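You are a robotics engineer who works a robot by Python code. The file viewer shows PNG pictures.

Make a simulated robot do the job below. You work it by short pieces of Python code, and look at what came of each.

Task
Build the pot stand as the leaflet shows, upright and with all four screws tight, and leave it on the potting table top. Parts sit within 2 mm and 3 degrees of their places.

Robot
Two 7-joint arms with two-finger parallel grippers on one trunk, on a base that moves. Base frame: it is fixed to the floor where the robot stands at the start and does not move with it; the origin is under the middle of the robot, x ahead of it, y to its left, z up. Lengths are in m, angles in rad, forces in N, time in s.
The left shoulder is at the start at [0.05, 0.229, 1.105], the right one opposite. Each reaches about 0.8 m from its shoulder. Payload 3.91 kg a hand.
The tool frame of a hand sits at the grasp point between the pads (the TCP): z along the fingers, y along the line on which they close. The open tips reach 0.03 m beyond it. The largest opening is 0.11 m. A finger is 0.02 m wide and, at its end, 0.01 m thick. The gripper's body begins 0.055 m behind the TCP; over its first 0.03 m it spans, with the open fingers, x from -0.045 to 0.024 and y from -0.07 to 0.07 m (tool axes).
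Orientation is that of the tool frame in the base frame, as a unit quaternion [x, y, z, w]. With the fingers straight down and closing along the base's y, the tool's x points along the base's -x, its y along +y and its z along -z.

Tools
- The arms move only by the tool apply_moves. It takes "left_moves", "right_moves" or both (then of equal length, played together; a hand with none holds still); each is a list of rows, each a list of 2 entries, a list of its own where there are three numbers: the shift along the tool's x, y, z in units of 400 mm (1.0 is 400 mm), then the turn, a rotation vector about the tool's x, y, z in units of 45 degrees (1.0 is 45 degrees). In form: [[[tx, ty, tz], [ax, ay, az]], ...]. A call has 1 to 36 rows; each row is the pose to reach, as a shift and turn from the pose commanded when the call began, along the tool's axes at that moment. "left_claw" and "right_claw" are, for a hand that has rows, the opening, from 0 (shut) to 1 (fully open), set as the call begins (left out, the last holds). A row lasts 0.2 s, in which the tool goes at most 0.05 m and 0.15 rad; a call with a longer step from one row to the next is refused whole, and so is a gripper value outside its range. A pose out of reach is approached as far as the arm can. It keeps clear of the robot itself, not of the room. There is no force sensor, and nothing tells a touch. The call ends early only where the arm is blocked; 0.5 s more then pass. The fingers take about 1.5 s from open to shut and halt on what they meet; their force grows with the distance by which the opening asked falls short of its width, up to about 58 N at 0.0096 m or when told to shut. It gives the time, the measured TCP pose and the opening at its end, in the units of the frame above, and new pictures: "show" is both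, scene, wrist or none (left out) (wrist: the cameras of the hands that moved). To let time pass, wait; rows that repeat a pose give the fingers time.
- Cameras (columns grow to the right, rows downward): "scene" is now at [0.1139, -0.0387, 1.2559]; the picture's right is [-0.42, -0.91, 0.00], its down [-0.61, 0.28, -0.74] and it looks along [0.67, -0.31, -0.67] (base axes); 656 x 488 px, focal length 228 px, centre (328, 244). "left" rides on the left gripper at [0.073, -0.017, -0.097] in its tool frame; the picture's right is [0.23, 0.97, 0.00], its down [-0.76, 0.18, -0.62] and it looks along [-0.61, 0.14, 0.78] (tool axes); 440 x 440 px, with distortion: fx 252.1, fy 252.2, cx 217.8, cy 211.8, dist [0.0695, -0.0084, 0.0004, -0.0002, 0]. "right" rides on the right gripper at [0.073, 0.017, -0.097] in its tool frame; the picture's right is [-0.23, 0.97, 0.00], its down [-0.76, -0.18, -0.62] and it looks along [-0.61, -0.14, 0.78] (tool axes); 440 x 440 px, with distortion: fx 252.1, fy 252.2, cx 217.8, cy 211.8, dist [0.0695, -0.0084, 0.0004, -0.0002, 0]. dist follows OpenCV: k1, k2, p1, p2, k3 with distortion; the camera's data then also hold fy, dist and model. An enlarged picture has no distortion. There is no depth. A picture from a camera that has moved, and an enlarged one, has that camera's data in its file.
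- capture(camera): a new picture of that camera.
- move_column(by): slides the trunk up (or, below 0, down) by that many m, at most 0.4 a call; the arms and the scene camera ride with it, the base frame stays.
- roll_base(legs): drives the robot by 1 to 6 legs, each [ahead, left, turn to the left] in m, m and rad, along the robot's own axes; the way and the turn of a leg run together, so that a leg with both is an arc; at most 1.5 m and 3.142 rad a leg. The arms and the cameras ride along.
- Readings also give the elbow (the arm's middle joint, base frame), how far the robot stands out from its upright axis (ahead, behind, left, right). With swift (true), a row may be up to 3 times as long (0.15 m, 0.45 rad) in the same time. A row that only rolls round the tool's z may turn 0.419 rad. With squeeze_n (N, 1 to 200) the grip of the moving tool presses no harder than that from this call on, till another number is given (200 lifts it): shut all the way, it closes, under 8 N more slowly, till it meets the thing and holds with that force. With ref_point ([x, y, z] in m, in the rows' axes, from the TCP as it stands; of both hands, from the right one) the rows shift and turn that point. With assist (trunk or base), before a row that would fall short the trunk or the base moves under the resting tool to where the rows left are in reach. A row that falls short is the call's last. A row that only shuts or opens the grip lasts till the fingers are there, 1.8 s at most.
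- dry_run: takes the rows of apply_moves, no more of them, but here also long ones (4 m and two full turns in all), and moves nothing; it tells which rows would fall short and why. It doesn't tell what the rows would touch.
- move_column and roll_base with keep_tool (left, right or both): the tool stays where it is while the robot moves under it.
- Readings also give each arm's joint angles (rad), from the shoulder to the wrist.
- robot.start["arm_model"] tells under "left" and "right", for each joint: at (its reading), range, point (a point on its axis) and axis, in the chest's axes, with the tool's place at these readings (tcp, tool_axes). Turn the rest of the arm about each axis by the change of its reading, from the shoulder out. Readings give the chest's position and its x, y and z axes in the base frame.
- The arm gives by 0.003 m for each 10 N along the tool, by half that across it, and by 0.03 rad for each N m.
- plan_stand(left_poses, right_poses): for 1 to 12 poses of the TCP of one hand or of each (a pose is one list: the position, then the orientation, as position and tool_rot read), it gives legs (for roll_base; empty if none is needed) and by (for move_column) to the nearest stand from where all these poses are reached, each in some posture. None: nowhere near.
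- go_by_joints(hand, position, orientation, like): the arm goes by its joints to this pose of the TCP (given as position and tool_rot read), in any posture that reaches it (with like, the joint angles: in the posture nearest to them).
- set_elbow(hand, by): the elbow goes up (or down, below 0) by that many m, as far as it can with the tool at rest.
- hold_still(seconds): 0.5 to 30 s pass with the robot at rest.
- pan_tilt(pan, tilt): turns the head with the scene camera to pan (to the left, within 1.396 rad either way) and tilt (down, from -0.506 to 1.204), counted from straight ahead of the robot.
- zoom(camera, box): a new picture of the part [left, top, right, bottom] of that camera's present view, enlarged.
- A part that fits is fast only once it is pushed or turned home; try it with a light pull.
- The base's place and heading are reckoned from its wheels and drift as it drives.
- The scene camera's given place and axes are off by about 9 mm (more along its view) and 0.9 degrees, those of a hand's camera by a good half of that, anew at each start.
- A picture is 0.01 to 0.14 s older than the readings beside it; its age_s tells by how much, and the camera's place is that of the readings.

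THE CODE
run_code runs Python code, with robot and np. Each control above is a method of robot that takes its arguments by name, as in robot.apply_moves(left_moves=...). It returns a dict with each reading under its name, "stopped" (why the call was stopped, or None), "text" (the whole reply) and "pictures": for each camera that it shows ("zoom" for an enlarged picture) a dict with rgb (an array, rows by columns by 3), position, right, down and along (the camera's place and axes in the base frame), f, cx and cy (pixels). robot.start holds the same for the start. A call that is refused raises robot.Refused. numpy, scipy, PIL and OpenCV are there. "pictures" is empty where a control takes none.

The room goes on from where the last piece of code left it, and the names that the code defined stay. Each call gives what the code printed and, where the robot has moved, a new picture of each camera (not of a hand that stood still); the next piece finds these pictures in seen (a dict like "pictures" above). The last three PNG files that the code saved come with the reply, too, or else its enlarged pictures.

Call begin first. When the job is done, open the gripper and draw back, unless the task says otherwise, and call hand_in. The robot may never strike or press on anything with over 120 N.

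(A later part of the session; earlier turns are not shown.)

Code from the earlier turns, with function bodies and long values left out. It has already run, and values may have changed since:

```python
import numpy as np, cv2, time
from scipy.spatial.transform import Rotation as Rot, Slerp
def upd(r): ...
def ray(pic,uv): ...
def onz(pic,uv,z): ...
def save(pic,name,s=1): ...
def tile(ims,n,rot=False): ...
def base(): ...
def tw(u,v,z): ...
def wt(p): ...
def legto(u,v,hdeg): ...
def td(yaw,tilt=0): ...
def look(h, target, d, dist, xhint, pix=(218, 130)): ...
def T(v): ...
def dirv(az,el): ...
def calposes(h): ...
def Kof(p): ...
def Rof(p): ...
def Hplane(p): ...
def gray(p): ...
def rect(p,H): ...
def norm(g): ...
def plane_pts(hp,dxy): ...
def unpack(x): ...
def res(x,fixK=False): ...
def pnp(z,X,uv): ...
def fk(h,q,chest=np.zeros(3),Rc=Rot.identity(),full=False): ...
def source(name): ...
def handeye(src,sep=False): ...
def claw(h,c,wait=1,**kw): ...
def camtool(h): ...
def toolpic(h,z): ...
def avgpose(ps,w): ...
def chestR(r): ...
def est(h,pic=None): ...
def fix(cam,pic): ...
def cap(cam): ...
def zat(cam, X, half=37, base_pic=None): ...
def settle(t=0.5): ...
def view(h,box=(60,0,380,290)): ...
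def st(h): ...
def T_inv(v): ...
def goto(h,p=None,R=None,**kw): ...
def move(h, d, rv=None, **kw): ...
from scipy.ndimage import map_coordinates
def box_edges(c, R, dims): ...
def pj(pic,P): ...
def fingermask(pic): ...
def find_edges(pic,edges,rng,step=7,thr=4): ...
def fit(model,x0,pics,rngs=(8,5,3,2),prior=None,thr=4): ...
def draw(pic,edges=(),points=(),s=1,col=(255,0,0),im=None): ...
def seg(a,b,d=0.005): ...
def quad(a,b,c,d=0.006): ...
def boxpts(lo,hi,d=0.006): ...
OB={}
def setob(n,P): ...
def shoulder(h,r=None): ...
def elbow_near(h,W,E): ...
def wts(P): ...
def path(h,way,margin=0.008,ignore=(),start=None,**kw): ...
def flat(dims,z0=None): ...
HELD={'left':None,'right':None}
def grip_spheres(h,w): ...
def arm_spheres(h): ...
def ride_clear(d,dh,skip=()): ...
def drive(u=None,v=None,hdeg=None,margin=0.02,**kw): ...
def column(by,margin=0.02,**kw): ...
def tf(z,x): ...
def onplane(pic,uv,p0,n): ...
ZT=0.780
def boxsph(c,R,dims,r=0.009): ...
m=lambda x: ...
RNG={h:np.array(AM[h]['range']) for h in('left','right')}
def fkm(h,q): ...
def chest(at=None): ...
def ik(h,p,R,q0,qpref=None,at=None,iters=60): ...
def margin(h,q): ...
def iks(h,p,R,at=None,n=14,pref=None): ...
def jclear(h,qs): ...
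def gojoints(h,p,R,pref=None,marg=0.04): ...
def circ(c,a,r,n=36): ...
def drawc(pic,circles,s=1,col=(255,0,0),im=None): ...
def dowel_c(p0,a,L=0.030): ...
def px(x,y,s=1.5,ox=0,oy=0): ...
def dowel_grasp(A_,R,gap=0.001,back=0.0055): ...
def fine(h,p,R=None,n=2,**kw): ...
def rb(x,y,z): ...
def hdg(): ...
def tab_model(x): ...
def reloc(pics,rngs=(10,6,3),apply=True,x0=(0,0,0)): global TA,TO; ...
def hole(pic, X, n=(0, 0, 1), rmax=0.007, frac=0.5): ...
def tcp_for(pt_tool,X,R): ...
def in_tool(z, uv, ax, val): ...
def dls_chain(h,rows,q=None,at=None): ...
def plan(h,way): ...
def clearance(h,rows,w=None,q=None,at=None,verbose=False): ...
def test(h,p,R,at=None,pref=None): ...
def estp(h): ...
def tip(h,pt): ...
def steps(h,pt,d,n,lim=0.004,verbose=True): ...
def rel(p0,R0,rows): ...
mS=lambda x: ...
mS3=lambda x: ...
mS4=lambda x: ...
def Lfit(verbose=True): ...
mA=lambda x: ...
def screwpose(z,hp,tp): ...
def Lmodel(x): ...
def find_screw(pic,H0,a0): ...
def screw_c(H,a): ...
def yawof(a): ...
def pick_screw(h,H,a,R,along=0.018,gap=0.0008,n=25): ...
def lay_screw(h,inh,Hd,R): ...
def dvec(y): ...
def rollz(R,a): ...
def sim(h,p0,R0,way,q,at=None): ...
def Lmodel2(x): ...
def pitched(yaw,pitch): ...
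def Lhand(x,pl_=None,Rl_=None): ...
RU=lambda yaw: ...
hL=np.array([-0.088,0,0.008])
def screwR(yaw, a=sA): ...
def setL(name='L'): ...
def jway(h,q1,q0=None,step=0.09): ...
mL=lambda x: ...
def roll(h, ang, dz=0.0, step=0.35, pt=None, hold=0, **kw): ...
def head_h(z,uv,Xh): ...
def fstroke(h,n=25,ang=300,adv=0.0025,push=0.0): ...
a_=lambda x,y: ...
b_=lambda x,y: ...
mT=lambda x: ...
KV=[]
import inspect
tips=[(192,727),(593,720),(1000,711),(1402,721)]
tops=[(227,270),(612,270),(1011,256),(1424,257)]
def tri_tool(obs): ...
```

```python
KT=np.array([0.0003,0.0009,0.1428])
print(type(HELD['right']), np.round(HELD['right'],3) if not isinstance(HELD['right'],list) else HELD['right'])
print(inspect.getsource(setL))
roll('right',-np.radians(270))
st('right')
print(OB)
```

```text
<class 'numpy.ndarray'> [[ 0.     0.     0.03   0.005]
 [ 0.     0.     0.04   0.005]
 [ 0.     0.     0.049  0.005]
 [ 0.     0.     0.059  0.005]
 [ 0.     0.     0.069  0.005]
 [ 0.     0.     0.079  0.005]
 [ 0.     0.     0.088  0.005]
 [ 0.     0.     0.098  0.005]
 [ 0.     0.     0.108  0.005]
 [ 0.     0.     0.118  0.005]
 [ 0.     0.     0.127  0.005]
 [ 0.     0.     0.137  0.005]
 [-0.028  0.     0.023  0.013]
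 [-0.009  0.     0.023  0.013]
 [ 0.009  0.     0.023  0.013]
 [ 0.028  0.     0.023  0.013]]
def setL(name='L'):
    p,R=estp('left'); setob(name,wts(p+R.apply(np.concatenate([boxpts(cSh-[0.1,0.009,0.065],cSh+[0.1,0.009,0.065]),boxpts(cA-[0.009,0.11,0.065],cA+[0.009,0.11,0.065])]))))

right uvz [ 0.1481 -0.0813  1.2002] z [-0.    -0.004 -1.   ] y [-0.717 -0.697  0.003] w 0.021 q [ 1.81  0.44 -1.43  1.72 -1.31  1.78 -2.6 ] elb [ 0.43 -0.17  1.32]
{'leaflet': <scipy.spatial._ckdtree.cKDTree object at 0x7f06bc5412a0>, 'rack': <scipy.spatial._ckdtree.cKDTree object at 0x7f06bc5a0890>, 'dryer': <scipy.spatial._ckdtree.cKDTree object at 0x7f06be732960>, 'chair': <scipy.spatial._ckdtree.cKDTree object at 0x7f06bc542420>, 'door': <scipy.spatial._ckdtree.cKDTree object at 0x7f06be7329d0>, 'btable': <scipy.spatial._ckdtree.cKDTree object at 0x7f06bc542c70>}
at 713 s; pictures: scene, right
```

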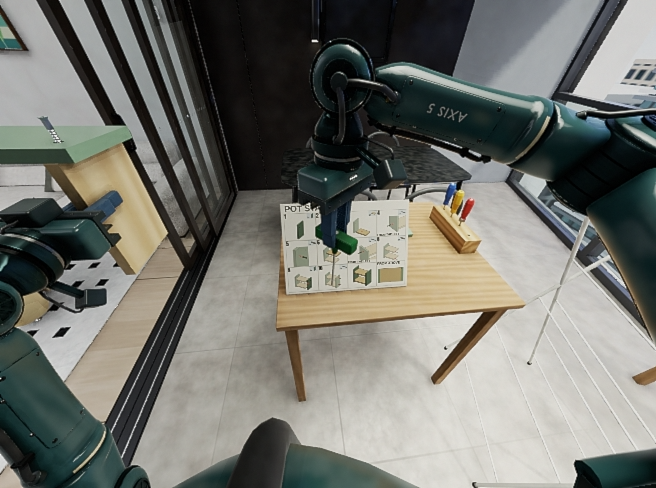

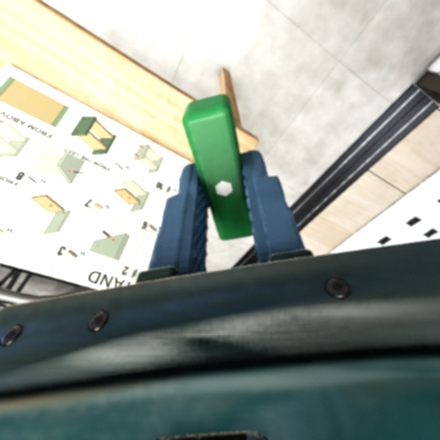

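```python
goto('right',rb(0.42,-0.22,1.25),quiet=True)
z=fix('scene',robot.zoom(camera='scene',box=[275,195,415,299])['pictures']['zoom'])
save(z,'leaf.png',2)
z1=fix('scene',robot.zoom(camera='scene',box=[330,230,412,295])['pictures']['zoom'])
save(z1,'leaf2.png',2)
z1=fix('scene',robot.zoom(camera='scene',box=[278,230,360,295])['pictures']['zoom'])
save(z1,'leaf3.png',2)
```

```text
at 714 s; pictures: scene, right, leaf.png, leaf2.png, leaf3.png
```

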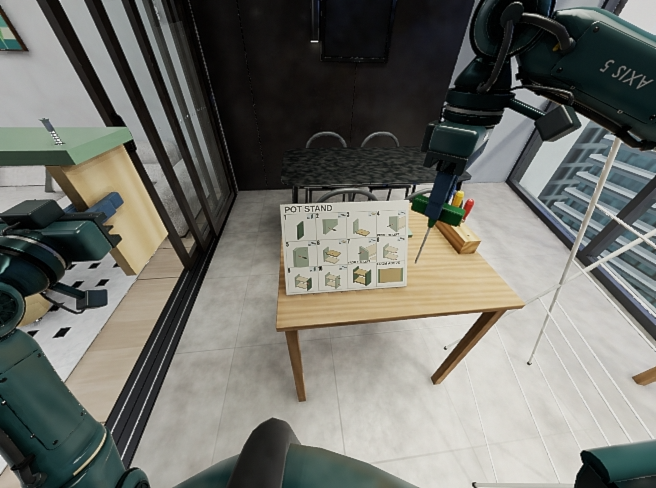

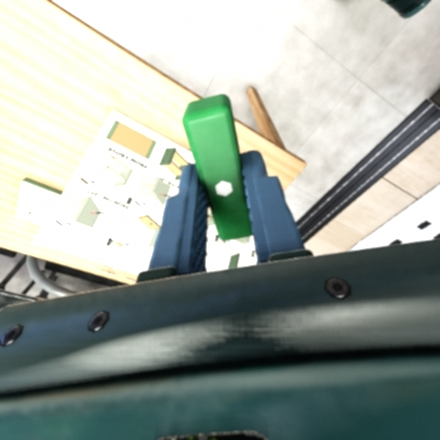

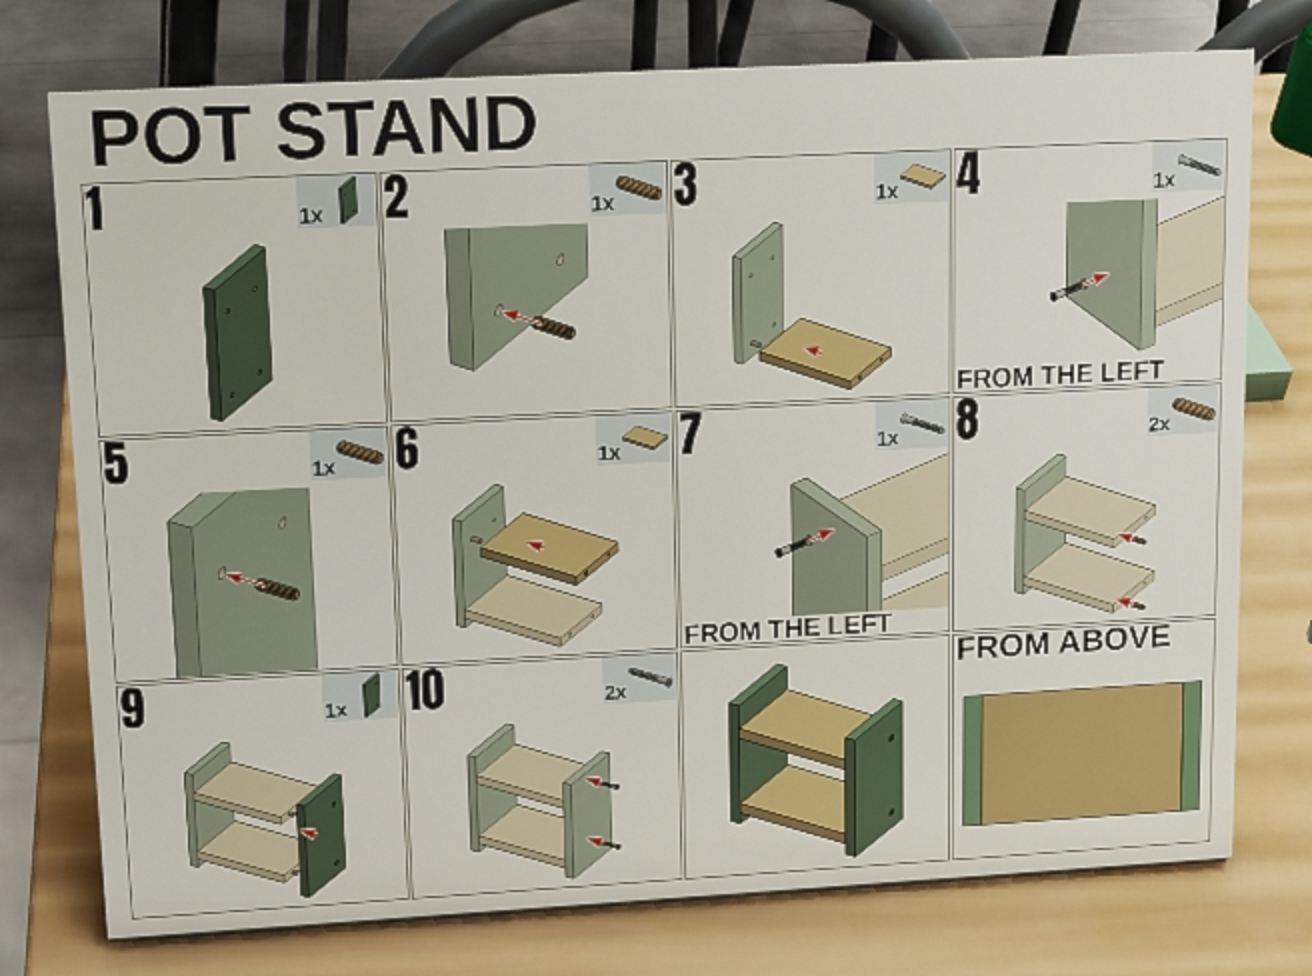

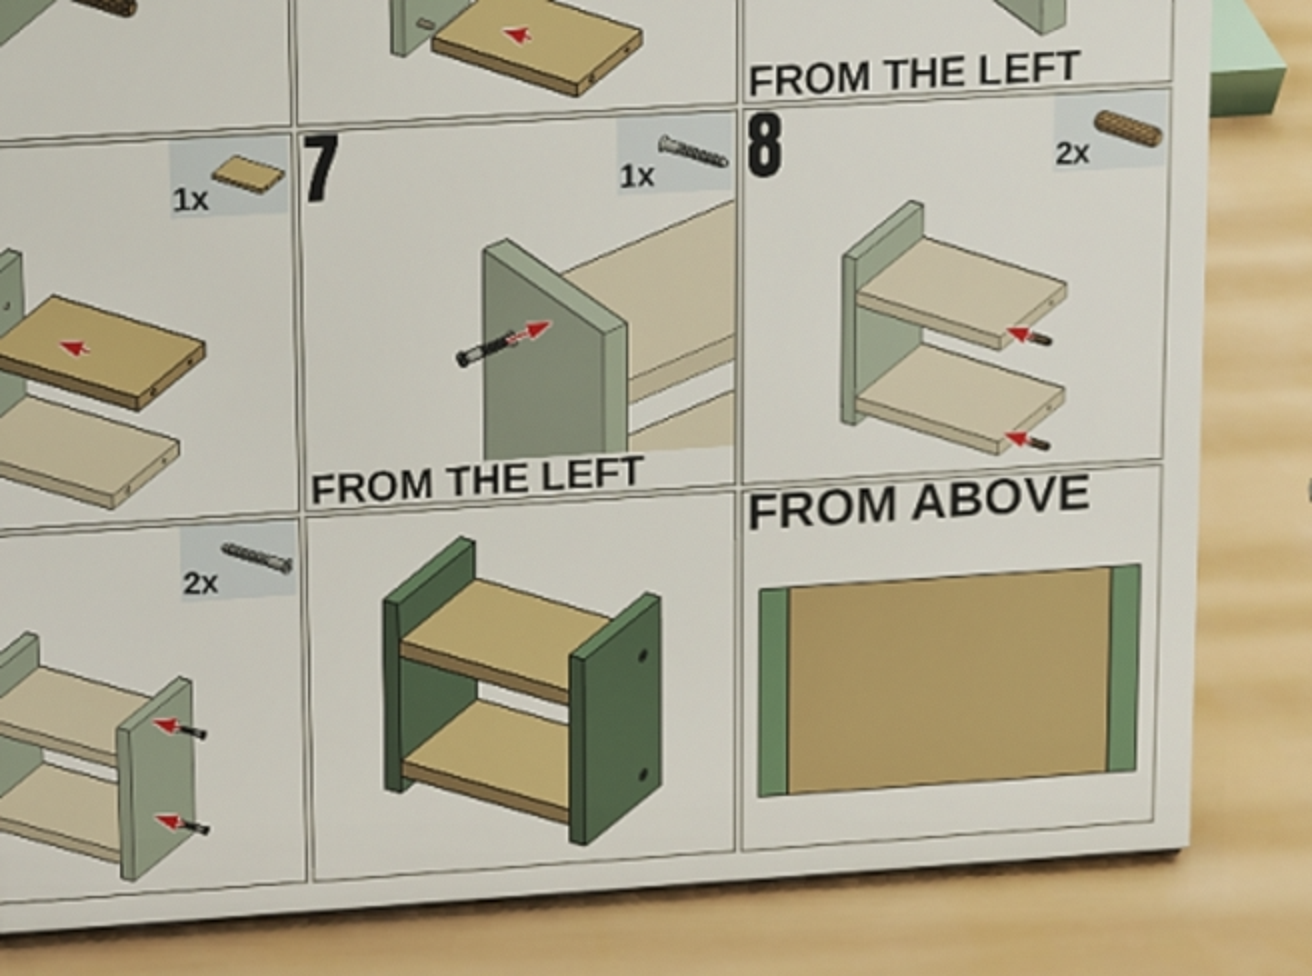

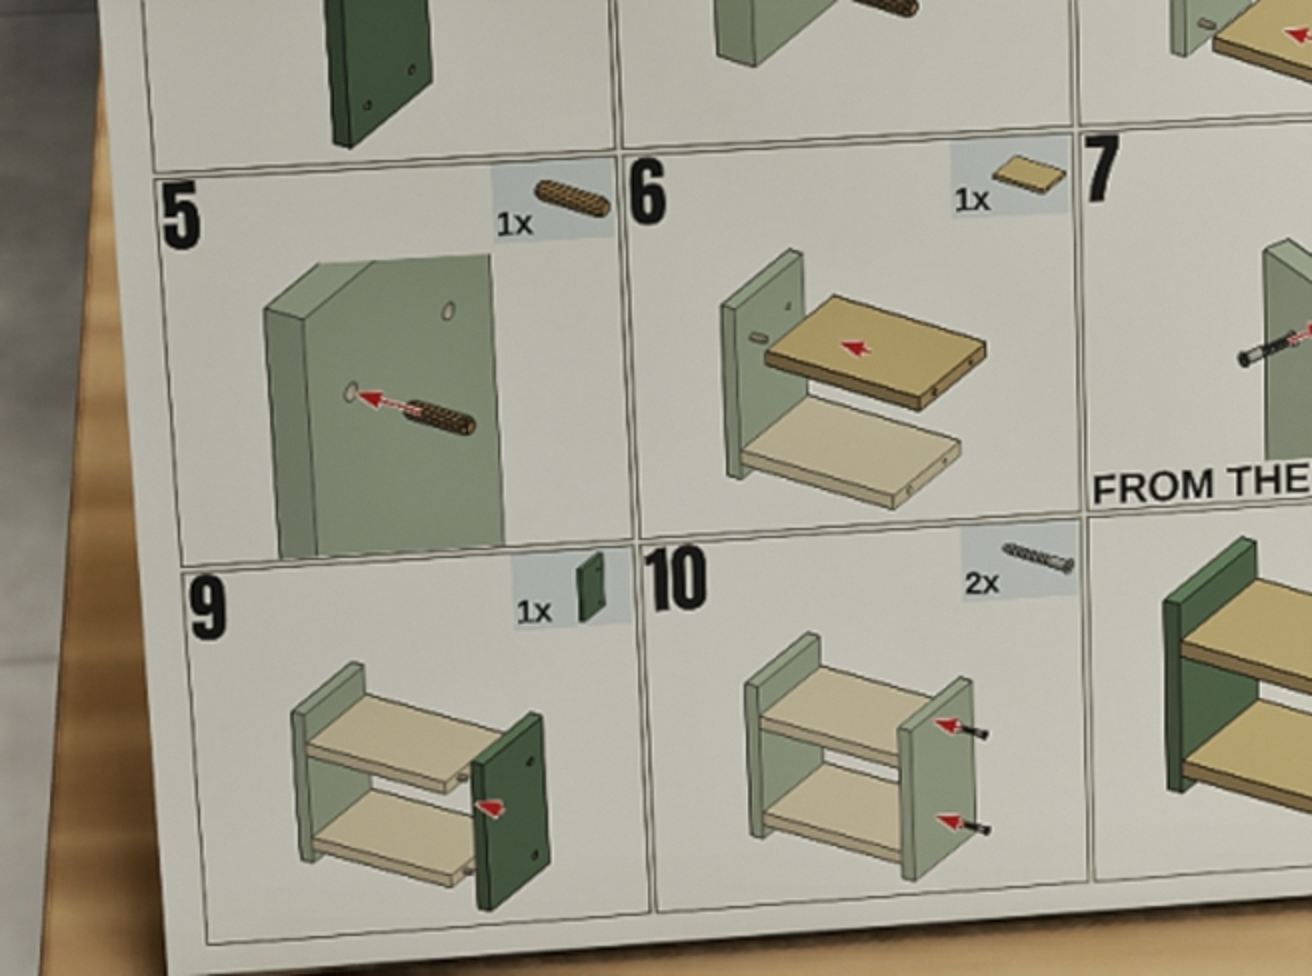

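```python
HELD['right']=np.vstack([HELD['right'],[0,0,0.141,0.004]]); KEYH=HELD['right'].copy()
goto('right',rb(0.40,-0.18,1.26),quiet=True)
r=drive(0.05,-0.60)
if not r['stopped']: r=drive(hdeg=0)
if not r['stopped']: r=drive(-0.38,-0.41)
if not r['stopped']: r=drive(-0.39,0.1)
if not r['stopped']: r=drive(-0.42,0.55)
upd(robot.pan_tilt(pan=-0.3,tilt=0.75))
st('left');st('right')
```

```text
base [ 0.0471 -0.6011  0.    ] 89.35 None
base [ 0.0455 -0.6016  0.    ] 0.59 None
base [-0.3771 -0.4126  0.    ] 0.65 None
ride clear {'leaflet': (0.047, 'left')}
base [-0.3947  0.1025  0.    ] 0.59 None
base [-0.4157  0.5413  0.    ] 0.82 None
left uvz [0.0467 0.8467 1.2235] z [ 1.     0.019 -0.013] y [-0.019  1.     0.008] w 0.0177 q [ 0.25  0.06  0.28  2.48  0.3  -1.2  -0.14] elb [-0.27  0.8   0.96]
right uvz [-0.0114  0.3628  1.2608] z [-0.003  0.002 -1.   ] y [-0.71   0.704  0.004] w 0.021 q [ 1.95  0.78 -1.4   1.82 -1.18  1.91 -2.78] elb [-0.14  0.12  1.35]
at 734 s; pictures: scene, right, left
```

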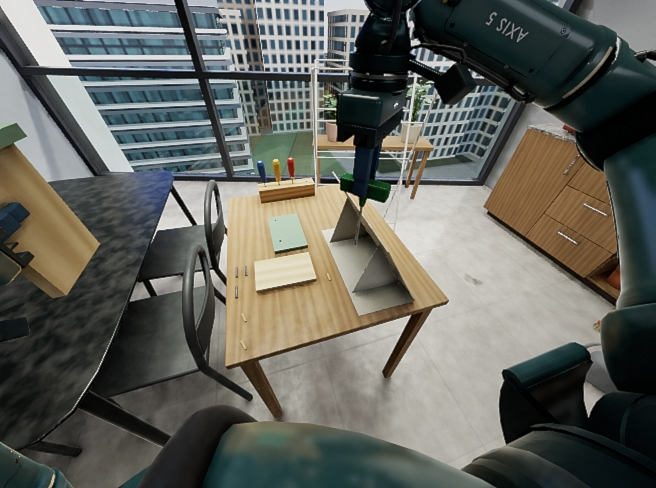

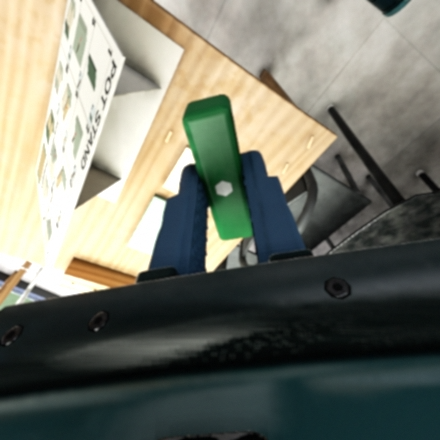

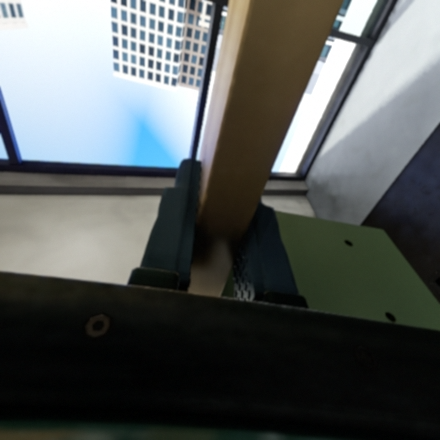

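```python
zs=[zat('scene',tw(0.25,0.34,ZT),110)]
ims=reloc(zs,rngs=(24,16,10,6,3))
save(ims[0],'a.png',1.5)
print(wt(base()[0]),hdg()); st('left'); st('right')
```

```text
n 171 med px 0.47
table shift [-0.022   0.0024  0.012 ]
[-0.3872  0.5435  0.    ] 0.13821824427167506
left uvz [0.0789 0.8434 1.2235] z [ 1.     0.007 -0.013] y [-0.007  1.     0.008] w 0.0177 q [ 0.25  0.06  0.28  2.48  0.3  -1.2  -0.14] elb [-0.24  0.8   0.96]
right uvz [0.015  0.3602 1.2608] z [-0.003  0.002 -1.   ] y [-0.701  0.713  0.004] w 0.021 q [ 1.95  0.78 -1.4   1.82 -1.18  1.91 -2.78] elb [-0.12  0.11  1.35]
at 734 s; pictures: a.png
```

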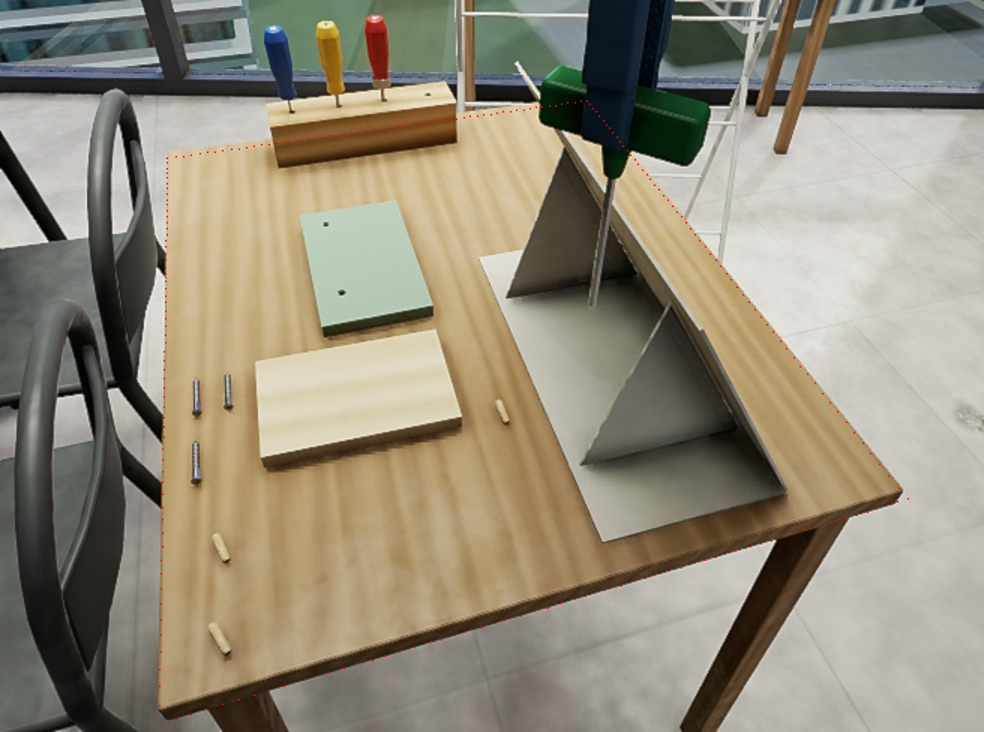

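```python
drive(-0.42,0.55)
RL=RU(-45)
pL=tcp_for(hL,tw(0.064,0.520,0.998),RL); print(wt(pL))
plan('left',[(tw(0.03,0.66,1.05),RU(-35)),(pL+[0,0,0.06],RL),(pL+[0,0,0.01],RL)])
```

```text
base [-0.4212  0.5569  0.    ] -0.03 None
[0.0583 0.5257 0.91  ]
  end q [ 0.37  0.42 -1.07  1.57  1.32  0.23 -0.78] min margin 0.03 elb [-0.26  0.89  0.99]
every row is in reach {'table': (0.04, 'hand')}
at 736 s; pictures: scene, right, left
```

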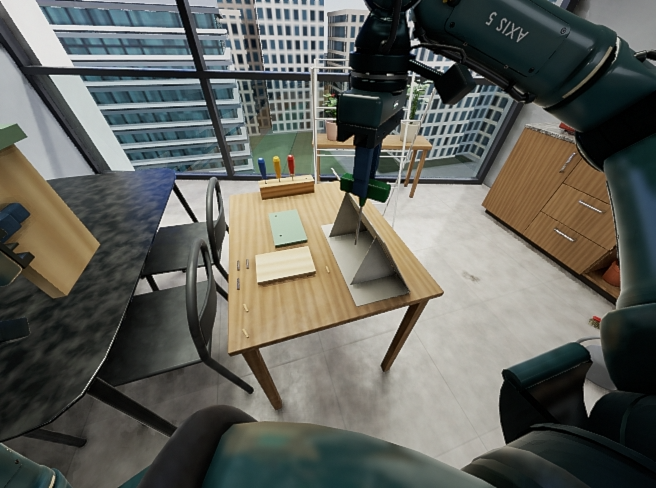

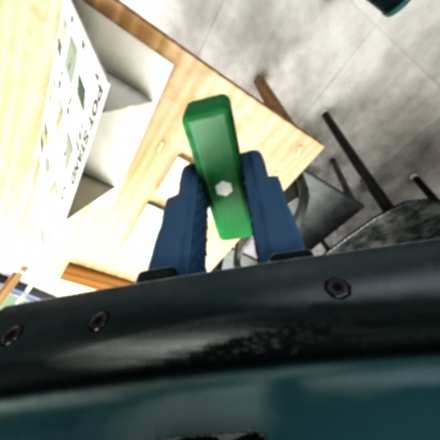

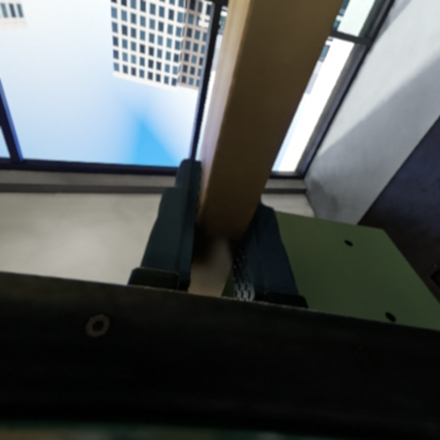

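```python
path('left',[(tw(0.04,0.74,1.15),RU(-15)),(tw(0.03,0.64,1.07),RU(-35))],vmax=0.025,wmax=0.07)
st('left')
iks('left',pL,RL,pref=[1.0,0.47,-1.95,1.58,1.88,0.81,-0.74]);
```

```text
left uvz [0.0282 0.6405 1.0702] z [ 0.82  -0.573 -0.004] y [0.573 0.82  0.   ] w 0.0177 q [-0.13  0.18 -0.22  2.23  0.73 -0.56 -0.5 ] elb [-0.39  0.83  0.95]
left uvz [0.0282 0.6405 1.0702] z [ 0.82  -0.573 -0.004] y [0.573 0.82  0.   ] w 0.0177 q [-0.13  0.18 -0.22  2.23  0.73 -0.56 -0.5 ] elb [-0.39  0.83  0.95]
  q [ 0.97  0.44 -1.96  1.53  1.85  0.82 -0.71] m 0.61 elb [-0.13  0.9   1.09]
  q [ 0.08  0.16 -0.6   1.53  2.06 -0.22 -1.89] m 0.57 elb [-0.33  0.82  0.95]
at 739 s; pictures: scene, left
```

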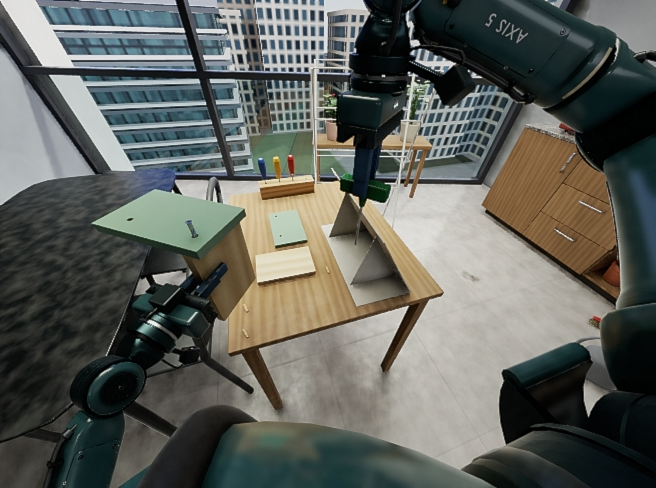

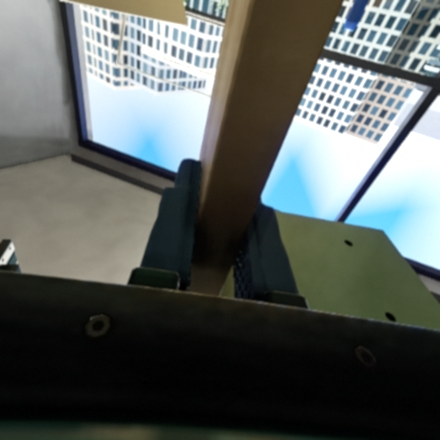

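```python
path('left',[(pL+[0,0,0.05],RL)],vmax=0.02,wmax=0.06)
r=upd(robot.set_elbow(hand='left',by=0.12)); print(r['text'][:200]); st('left')
```

```text
left uvz [0.0592 0.5241 0.9595] z [ 0.704 -0.71  -0.001] y [0.71  0.704 0.001] w 0.0177 q [ 0.17  0.28 -0.72  1.7   1.07 -0.09 -0.74] elb [-0.3   0.86  0.96]
time: 744.2
left_position: [0.532, -0.0527, 0.9592]
left_tool_rot: [0.337, 0.622, -0.335, 0.622]
left_grip_width: 0.0177
left_joint angles: [0.281, 0.386, -0.895, 1.698, -1.035, -0.082, 1.492]
left_el
left uvz [0.0592 0.5241 0.959 ] z [ 0.703 -0.711 -0.002] y [0.711 0.703 0.002] w 0.0177 q [ 0.28  0.39 -0.9   1.7  -1.03 -0.08  1.49] elb [-0.27  0.88  0.98]
at 744 s; pictures: scene, left
```

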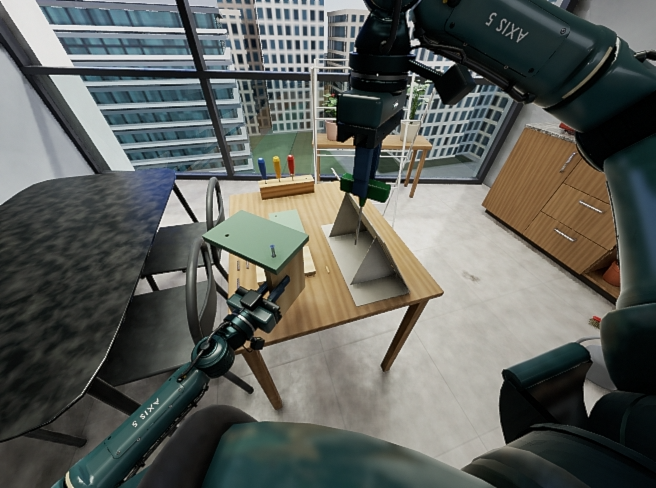

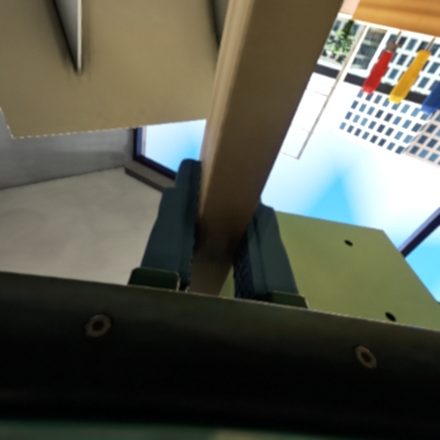

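```python
r=upd(robot.set_elbow(hand='left',by=0.11)); print(r['text'][-300:]); st('left'); print(RNG['left'])
```

```text
, 1.3436]
trunk travel left (down, up): [-0.474, 0.029]
robot x, y, heading: [0.0683, 0.0744, -0.2]
stands out: [0.513, 0.295, 0.434, 0.498]
chest position: [0.0714, 0.0683, 1.2535]
chest axes: [[0.98, -0.1992, -0.0008], [0.1992, 0.98, 0.0002], [0.0007, -0.0004, 1.0]]
head pan, tilt: [-0.298, 0.749]
left uvz [0.0594 0.5237 0.9601] z [ 0.704 -0.71  -0.   ] y [0.71  0.704 0.001] w 0.0177 q [ 0.92  0.54 -1.75  1.7  -1.2  -0.67  2.22] elb [-0.15  0.92  1.08]
[[-1.1519  2.9671]
 [-0.4014  2.5656]
 [-2.5656  2.5656]
 [ 0.0349  2.5133]
 [-2.8623  2.8623]
 [-2.0071  2.0071]
 [-3.002   3.002 ]]
at 746 s; pictures: scene, left
```

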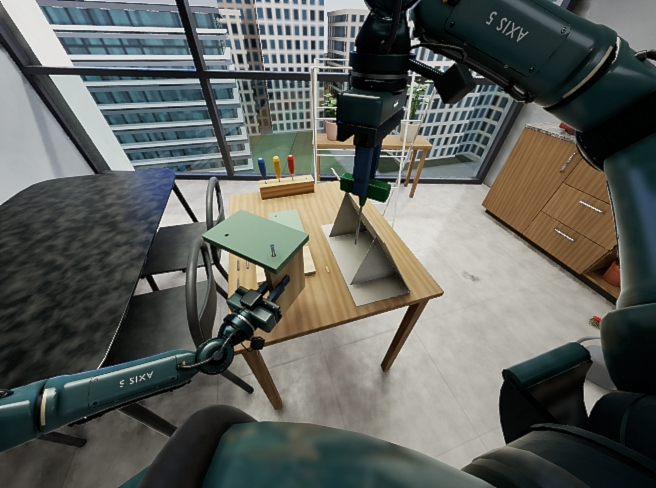

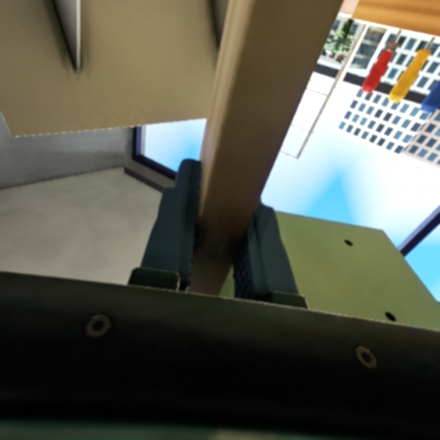

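```python
def Lfree(x,pR):
    p_,R_=pR
    R2=R_*Rot.from_rotvec(x[3:6]);p2=p_+R_.apply(x[:3])
    return Lhand(None,p2,R2)
pR=estp('left')
z=zat('scene',pR[0]+pR[1].apply([-0.01,0.05,0.043]),62)
x=fit(lambda x:Lfree(x,pR),[0,0,0,0,0.015,0],[z],rngs=(8,5,3,2),prior=[0.003,0.002,0.003,0.02,0.03,0.02]);print(x)
save(draw(z,Lfree(x,pR),s=2),'a.png')
```

```text
n 306 med px 0.19
[-0.0022 -0.     -0.0007 -0.0009  0.0145 -0.0013]
at 746 s; pictures: a.png
```

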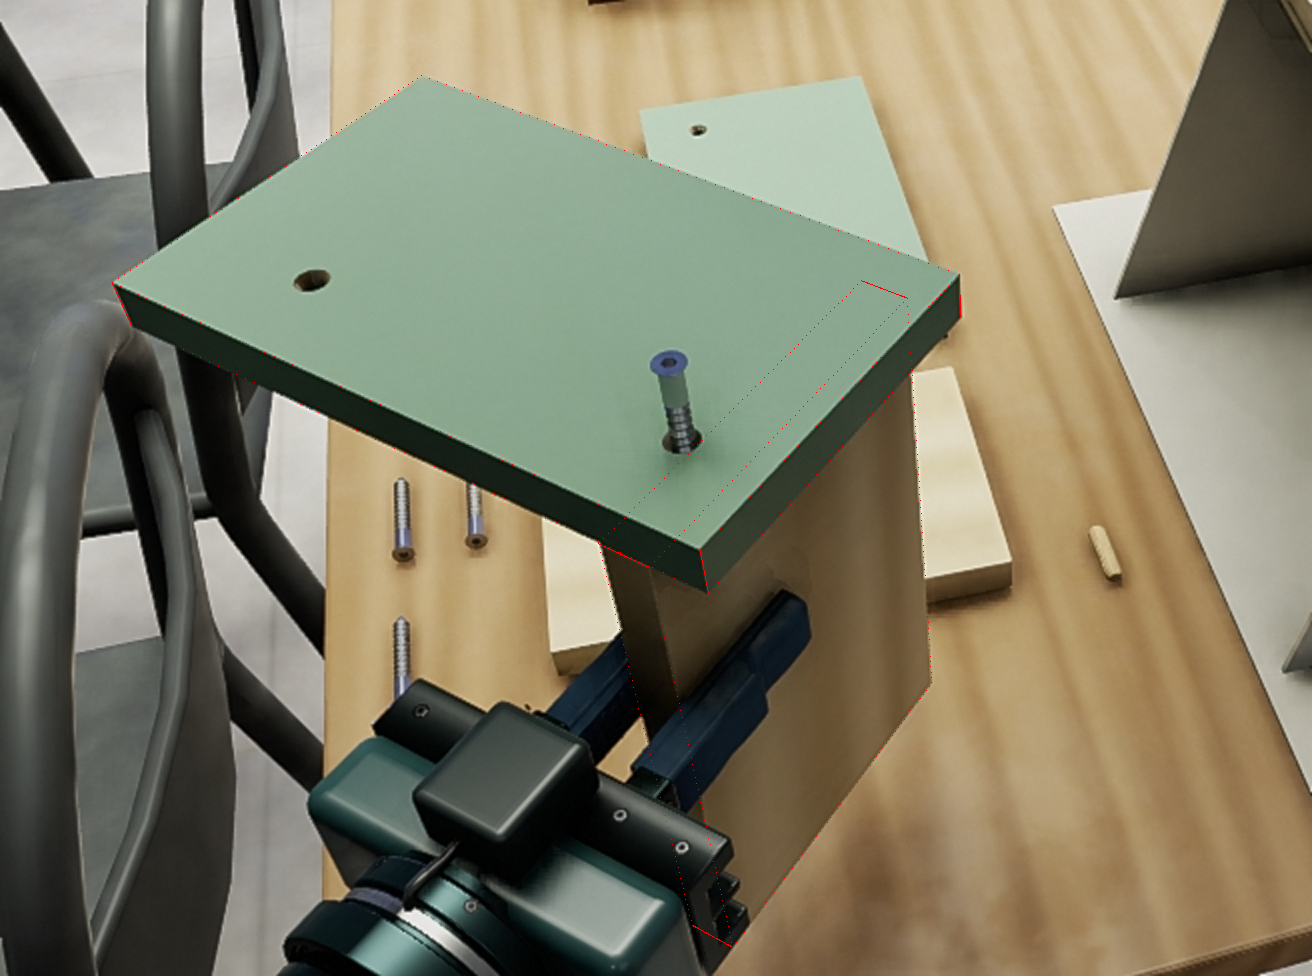

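```python
LX=x.copy()
def Lpose():
    p,R=estp('left'); return p+R.apply(LX[:3]),R*Rot.from_rotvec(LX[3:])
Rh=RL*Rot.from_rotvec(LX[3:]).inv(); ph=pL-Rh.apply(LX[:3])
goto('left',ph+[0,0,0.012],Rh,vmax=0.015,quiet=True,hold=1)
fine('left',ph+[0,0,0.004],Rh)
steps('left',np.zeros(3),[0,0,-0.002],4,lim=0.002); st('left'); print(wt(ph))
```

```text
left uvz [0.0584 0.5249 0.9117] z [ 0.704 -0.71   0.014] y [0.711 0.704 0.003] w 0.0177 q [ 0.85  0.47 -1.78  1.52 -1.41 -0.71  2.41] elb [-0.16  0.91  1.07]
0 [0.0602 0.5255 0.91  ] dev mm [1.2 0.6 0.3]
1 [0.0595 0.525  0.9095] dev mm [0.5 0.1 1.8]
2 [0.0595 0.5255 0.9096] dev mm [0.4 0.6 3.9]
left uvz [0.059  0.526  0.9102] z [ 0.704 -0.71   0.019] y [0.71  0.704 0.003] w 0.0177 q [ 0.85  0.46 -1.78  1.5  -1.43 -0.72  2.43] elb [-0.15  0.9   1.06]
[0.0589 0.5252 0.9078]
at 750 s; pictures: scene, left
```

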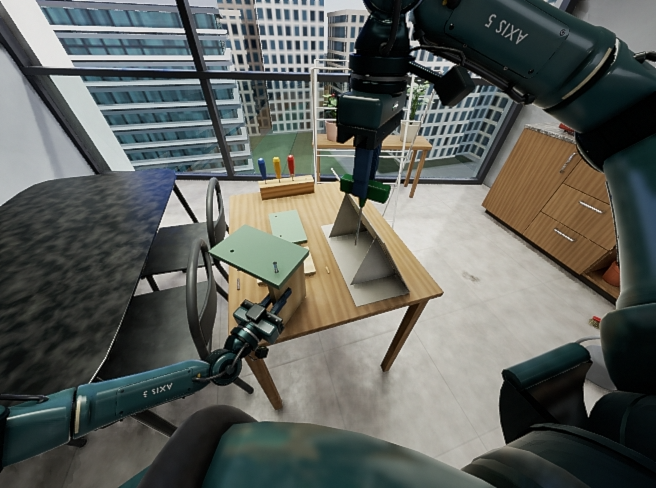

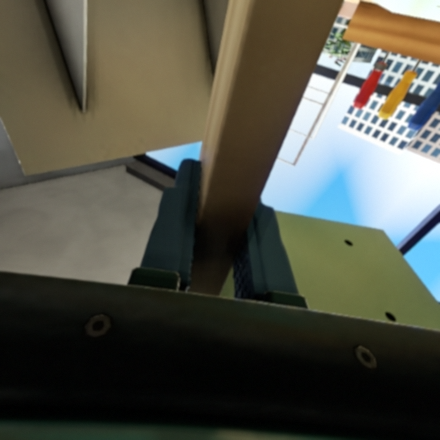

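```python
setL()
pl,Rl=Lpose(); Xh=pl+Rl.apply(hL); print(wt(Xh))
RK0=td(50,0)
pk=tcp_for(KT,Xh+[0,0,0.028+0.045],RK0)
plan('right',[(pk,RK0)])
goto('right',pk,RK0,vmax=0.03,hold=1); st('right')
zr=zat('right',Xh+[0,0,0.025],37); zs=zat('scene',Xh+[0,0,0.035],30)
save(tile([zr,zs],2),'a.png',1.5)
```

```text
[0.0642 0.5204 0.9999]
  end q [ 1.85  0.26 -1.49  1.36 -1.33  1.77 -2.88] min margin 0.12 elb [-0.08  0.26  1.34]
every row is in reach {}
right uvz [0.0663 0.52   1.2153] z [-0.004  0.002 -1.   ] y [-0.762  0.648  0.004] w 0.021 q [ 1.85  0.26 -1.49  1.35 -1.33  1.77 -2.88] elb [-0.07  0.27  1.34]
right uvz [0.0663 0.52   1.2153] z [-0.004  0.002 -1.   ] y [-0.762  0.648  0.004] w 0.021 q [ 1.85  0.26 -1.49  1.35 -1.33  1.77 -2.88] elb [-0.07  0.27  1.34]
at 753 s; pictures: scene, right, a.png
```

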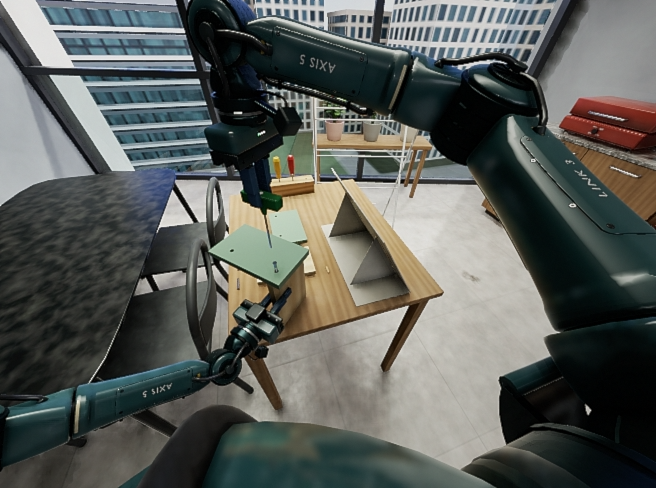

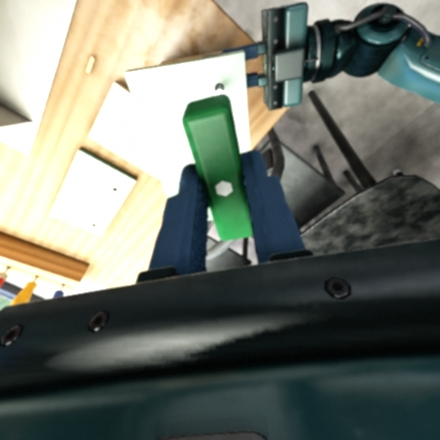

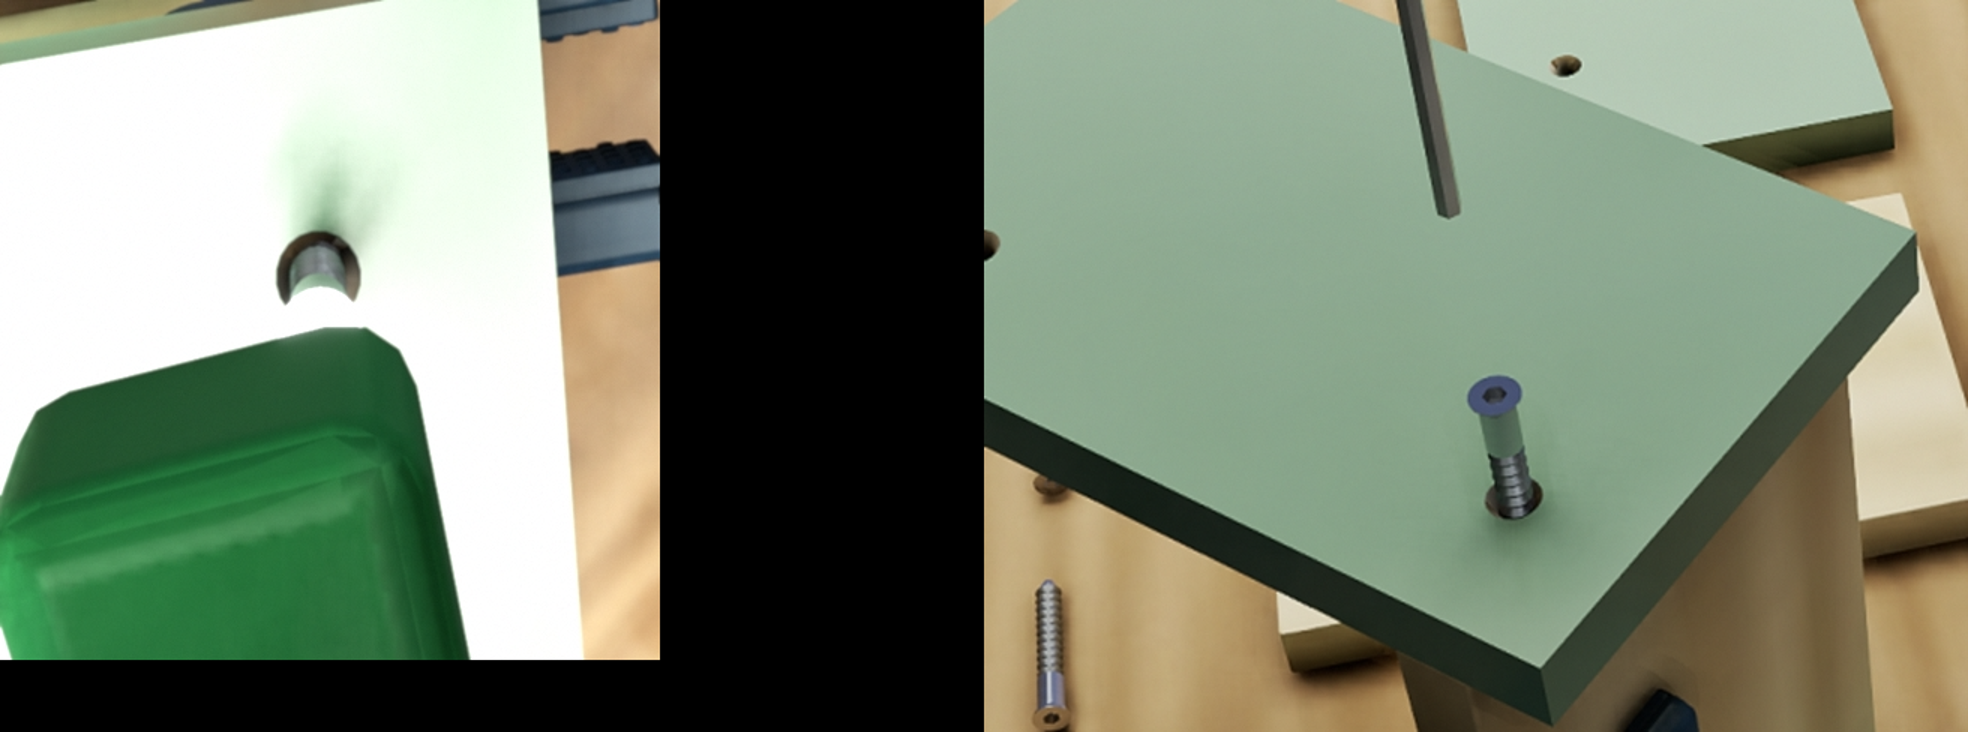

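```python
def rect(pic,X,half=0.008,s=0.00004):
    # top view (table axes: up = +u, left = +v) of the level plane through X
    N=int(half/s);g=np.arange(-N,N+1)*s;P=X-g[:,None,None]*T([1,0,0])-g[None,:,None]*T([0,1,0]);uv=pj(pic,P.reshape(-1,3))
    return np.stack([map_coordinates(pic['rgb'][...,k].astype(np.float32),[uv[:,1],uv[:,0]],order=3,mode='nearest').reshape(len(g),len(g)) for k in range(3)],-1).clip(0,255).astype(np.uint8)
Hc=px(1495,396,1.5,984); Hh=px(1513.5,498,1.5,984)
Xs=onz(zs,Hh,Xh[2]); print('hole',wt(Xs))
hh=head_h(zs,Hc,Xs); print('proud',hh); H=onz(zs,Hc,Xs[2]+hh); print(wt(H))
tk=tip('right',KT); print('tip',wt(tk),pj(zs,tk), px(1449,212,1.5,984))
z2=zat('scene',H,14)
a=rect(z2,H); a=np.clip((a.astype(float)/255)**0.6*300,0,255).astype(np.uint8)
z3=zat('scene',tk,14); b=rect(z3,tk)
save(tile([a,b],2),'a.png',2); save(tile([z2,z3],2),'b.png',1.5)
```

```text
hole [0.0636 0.5195 0.9999]
proud 0.028669699520957215
[0.0636 0.519  1.0286]
tip [0.0647 0.5207 1.0726] [[309.9454 147.463 ]] (309.8333333333333, 141.16666666666666)
at 753 s; pictures: a.png, b.png
```

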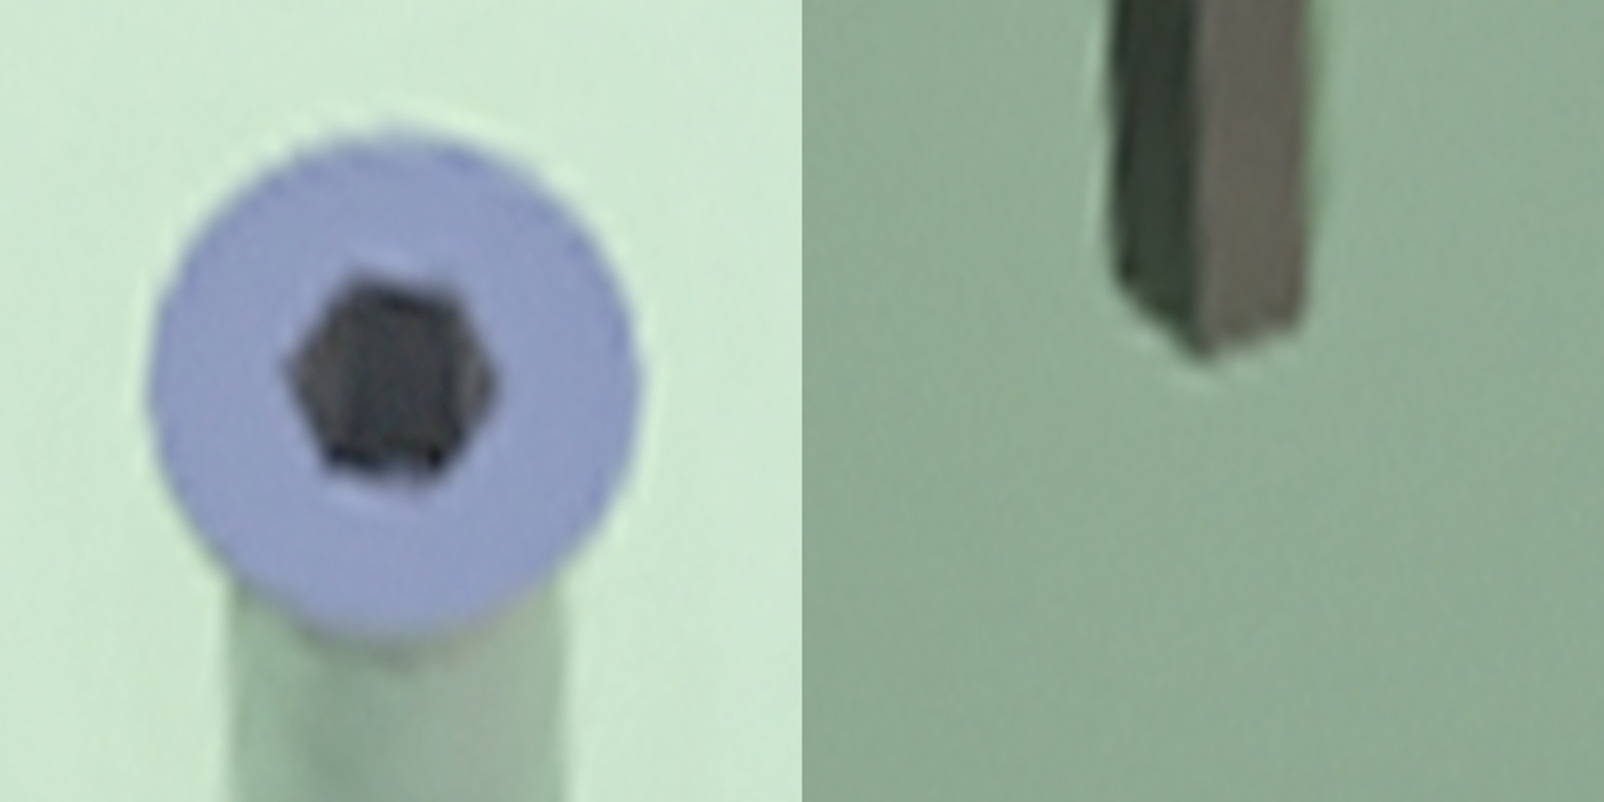

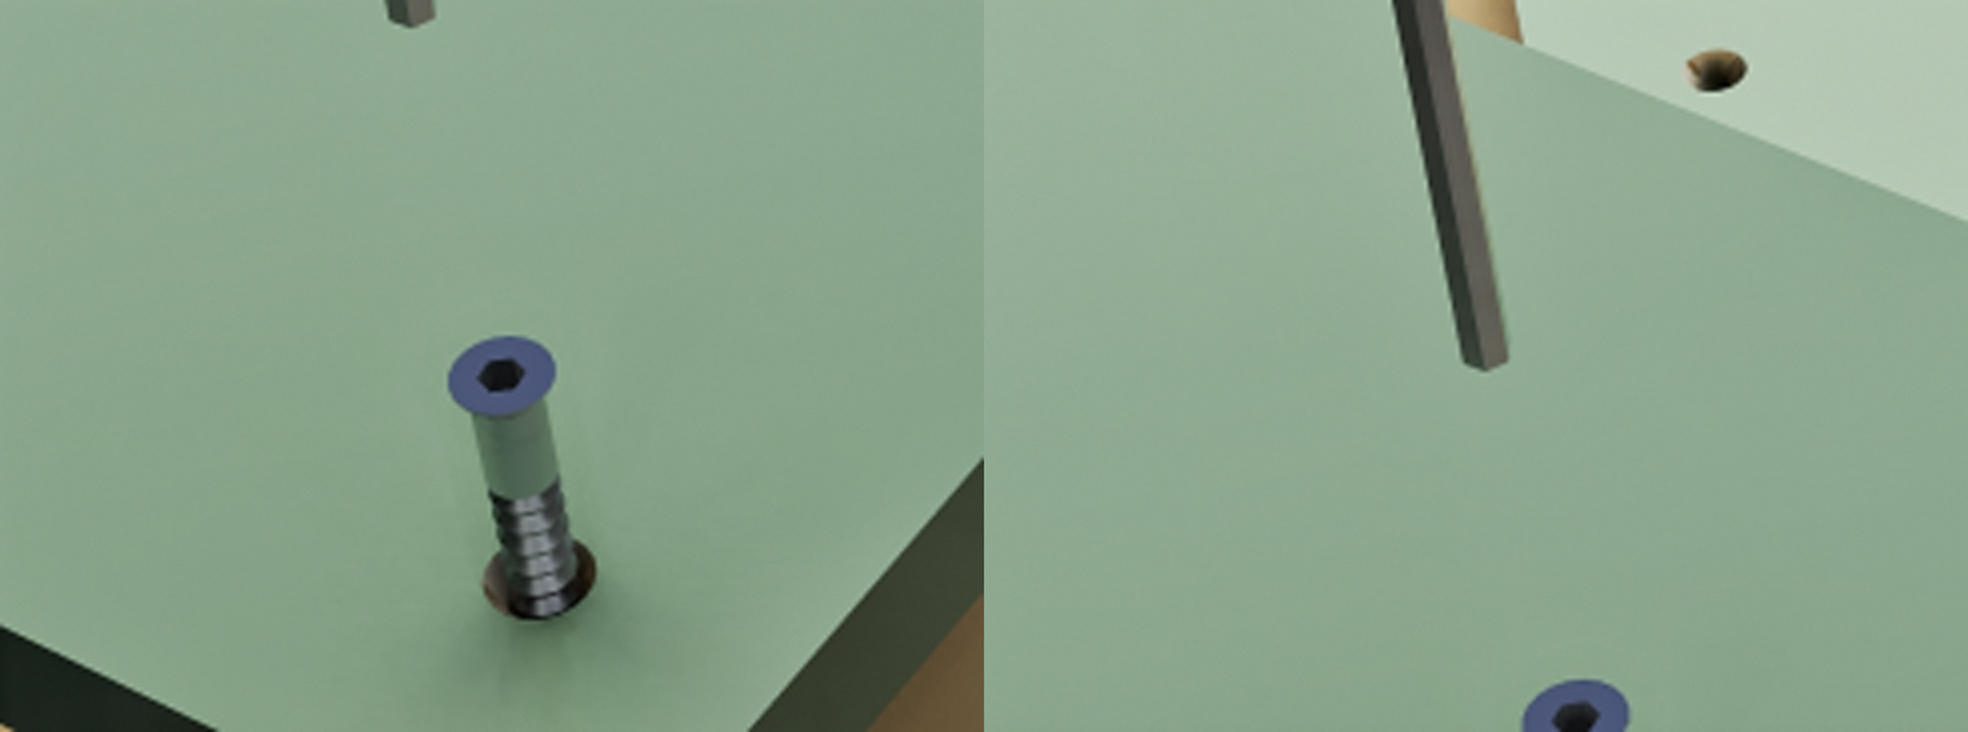

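```python
def hexprism(tp,R,Ln=0.05,af=0.004):
    r=af/np.sqrt(3);M=R.as_matrix();zz=M[:,2];E=[]
    d=lambda a:M[:,0]*np.cos(np.radians(a))+M[:,1]*np.sin(np.radians(a))
    for k in range(6):
        E.append((tp+r*d(60*k),tp+r*d(60*k)-zz*Ln,d(60*k-30),d(60*k+30)))
        E.append((tp+r*d(60*k),tp+r*d(60*k+60),d(60*k+30),zz))
    return E
def keymodel(pR,kt,Ln=0.05):
    p,R=pR; return hexprism(p+R.apply(kt),R*Rot.from_rotvec([-0.008,-0.012,0]),Ln)
KT=np.array([0.0003,0.0009,0.1405])
save(tile([draw(z,keymodel(z['tcp'],KT,0.08),s=2)[:,600-100:600+100+100] for z in KV],4),'a.png')
save(draw(z3,keymodel(estp('right'),KT),s=2),'b.png')
```

```text
at 753 s; pictures: a.png, b.png
```

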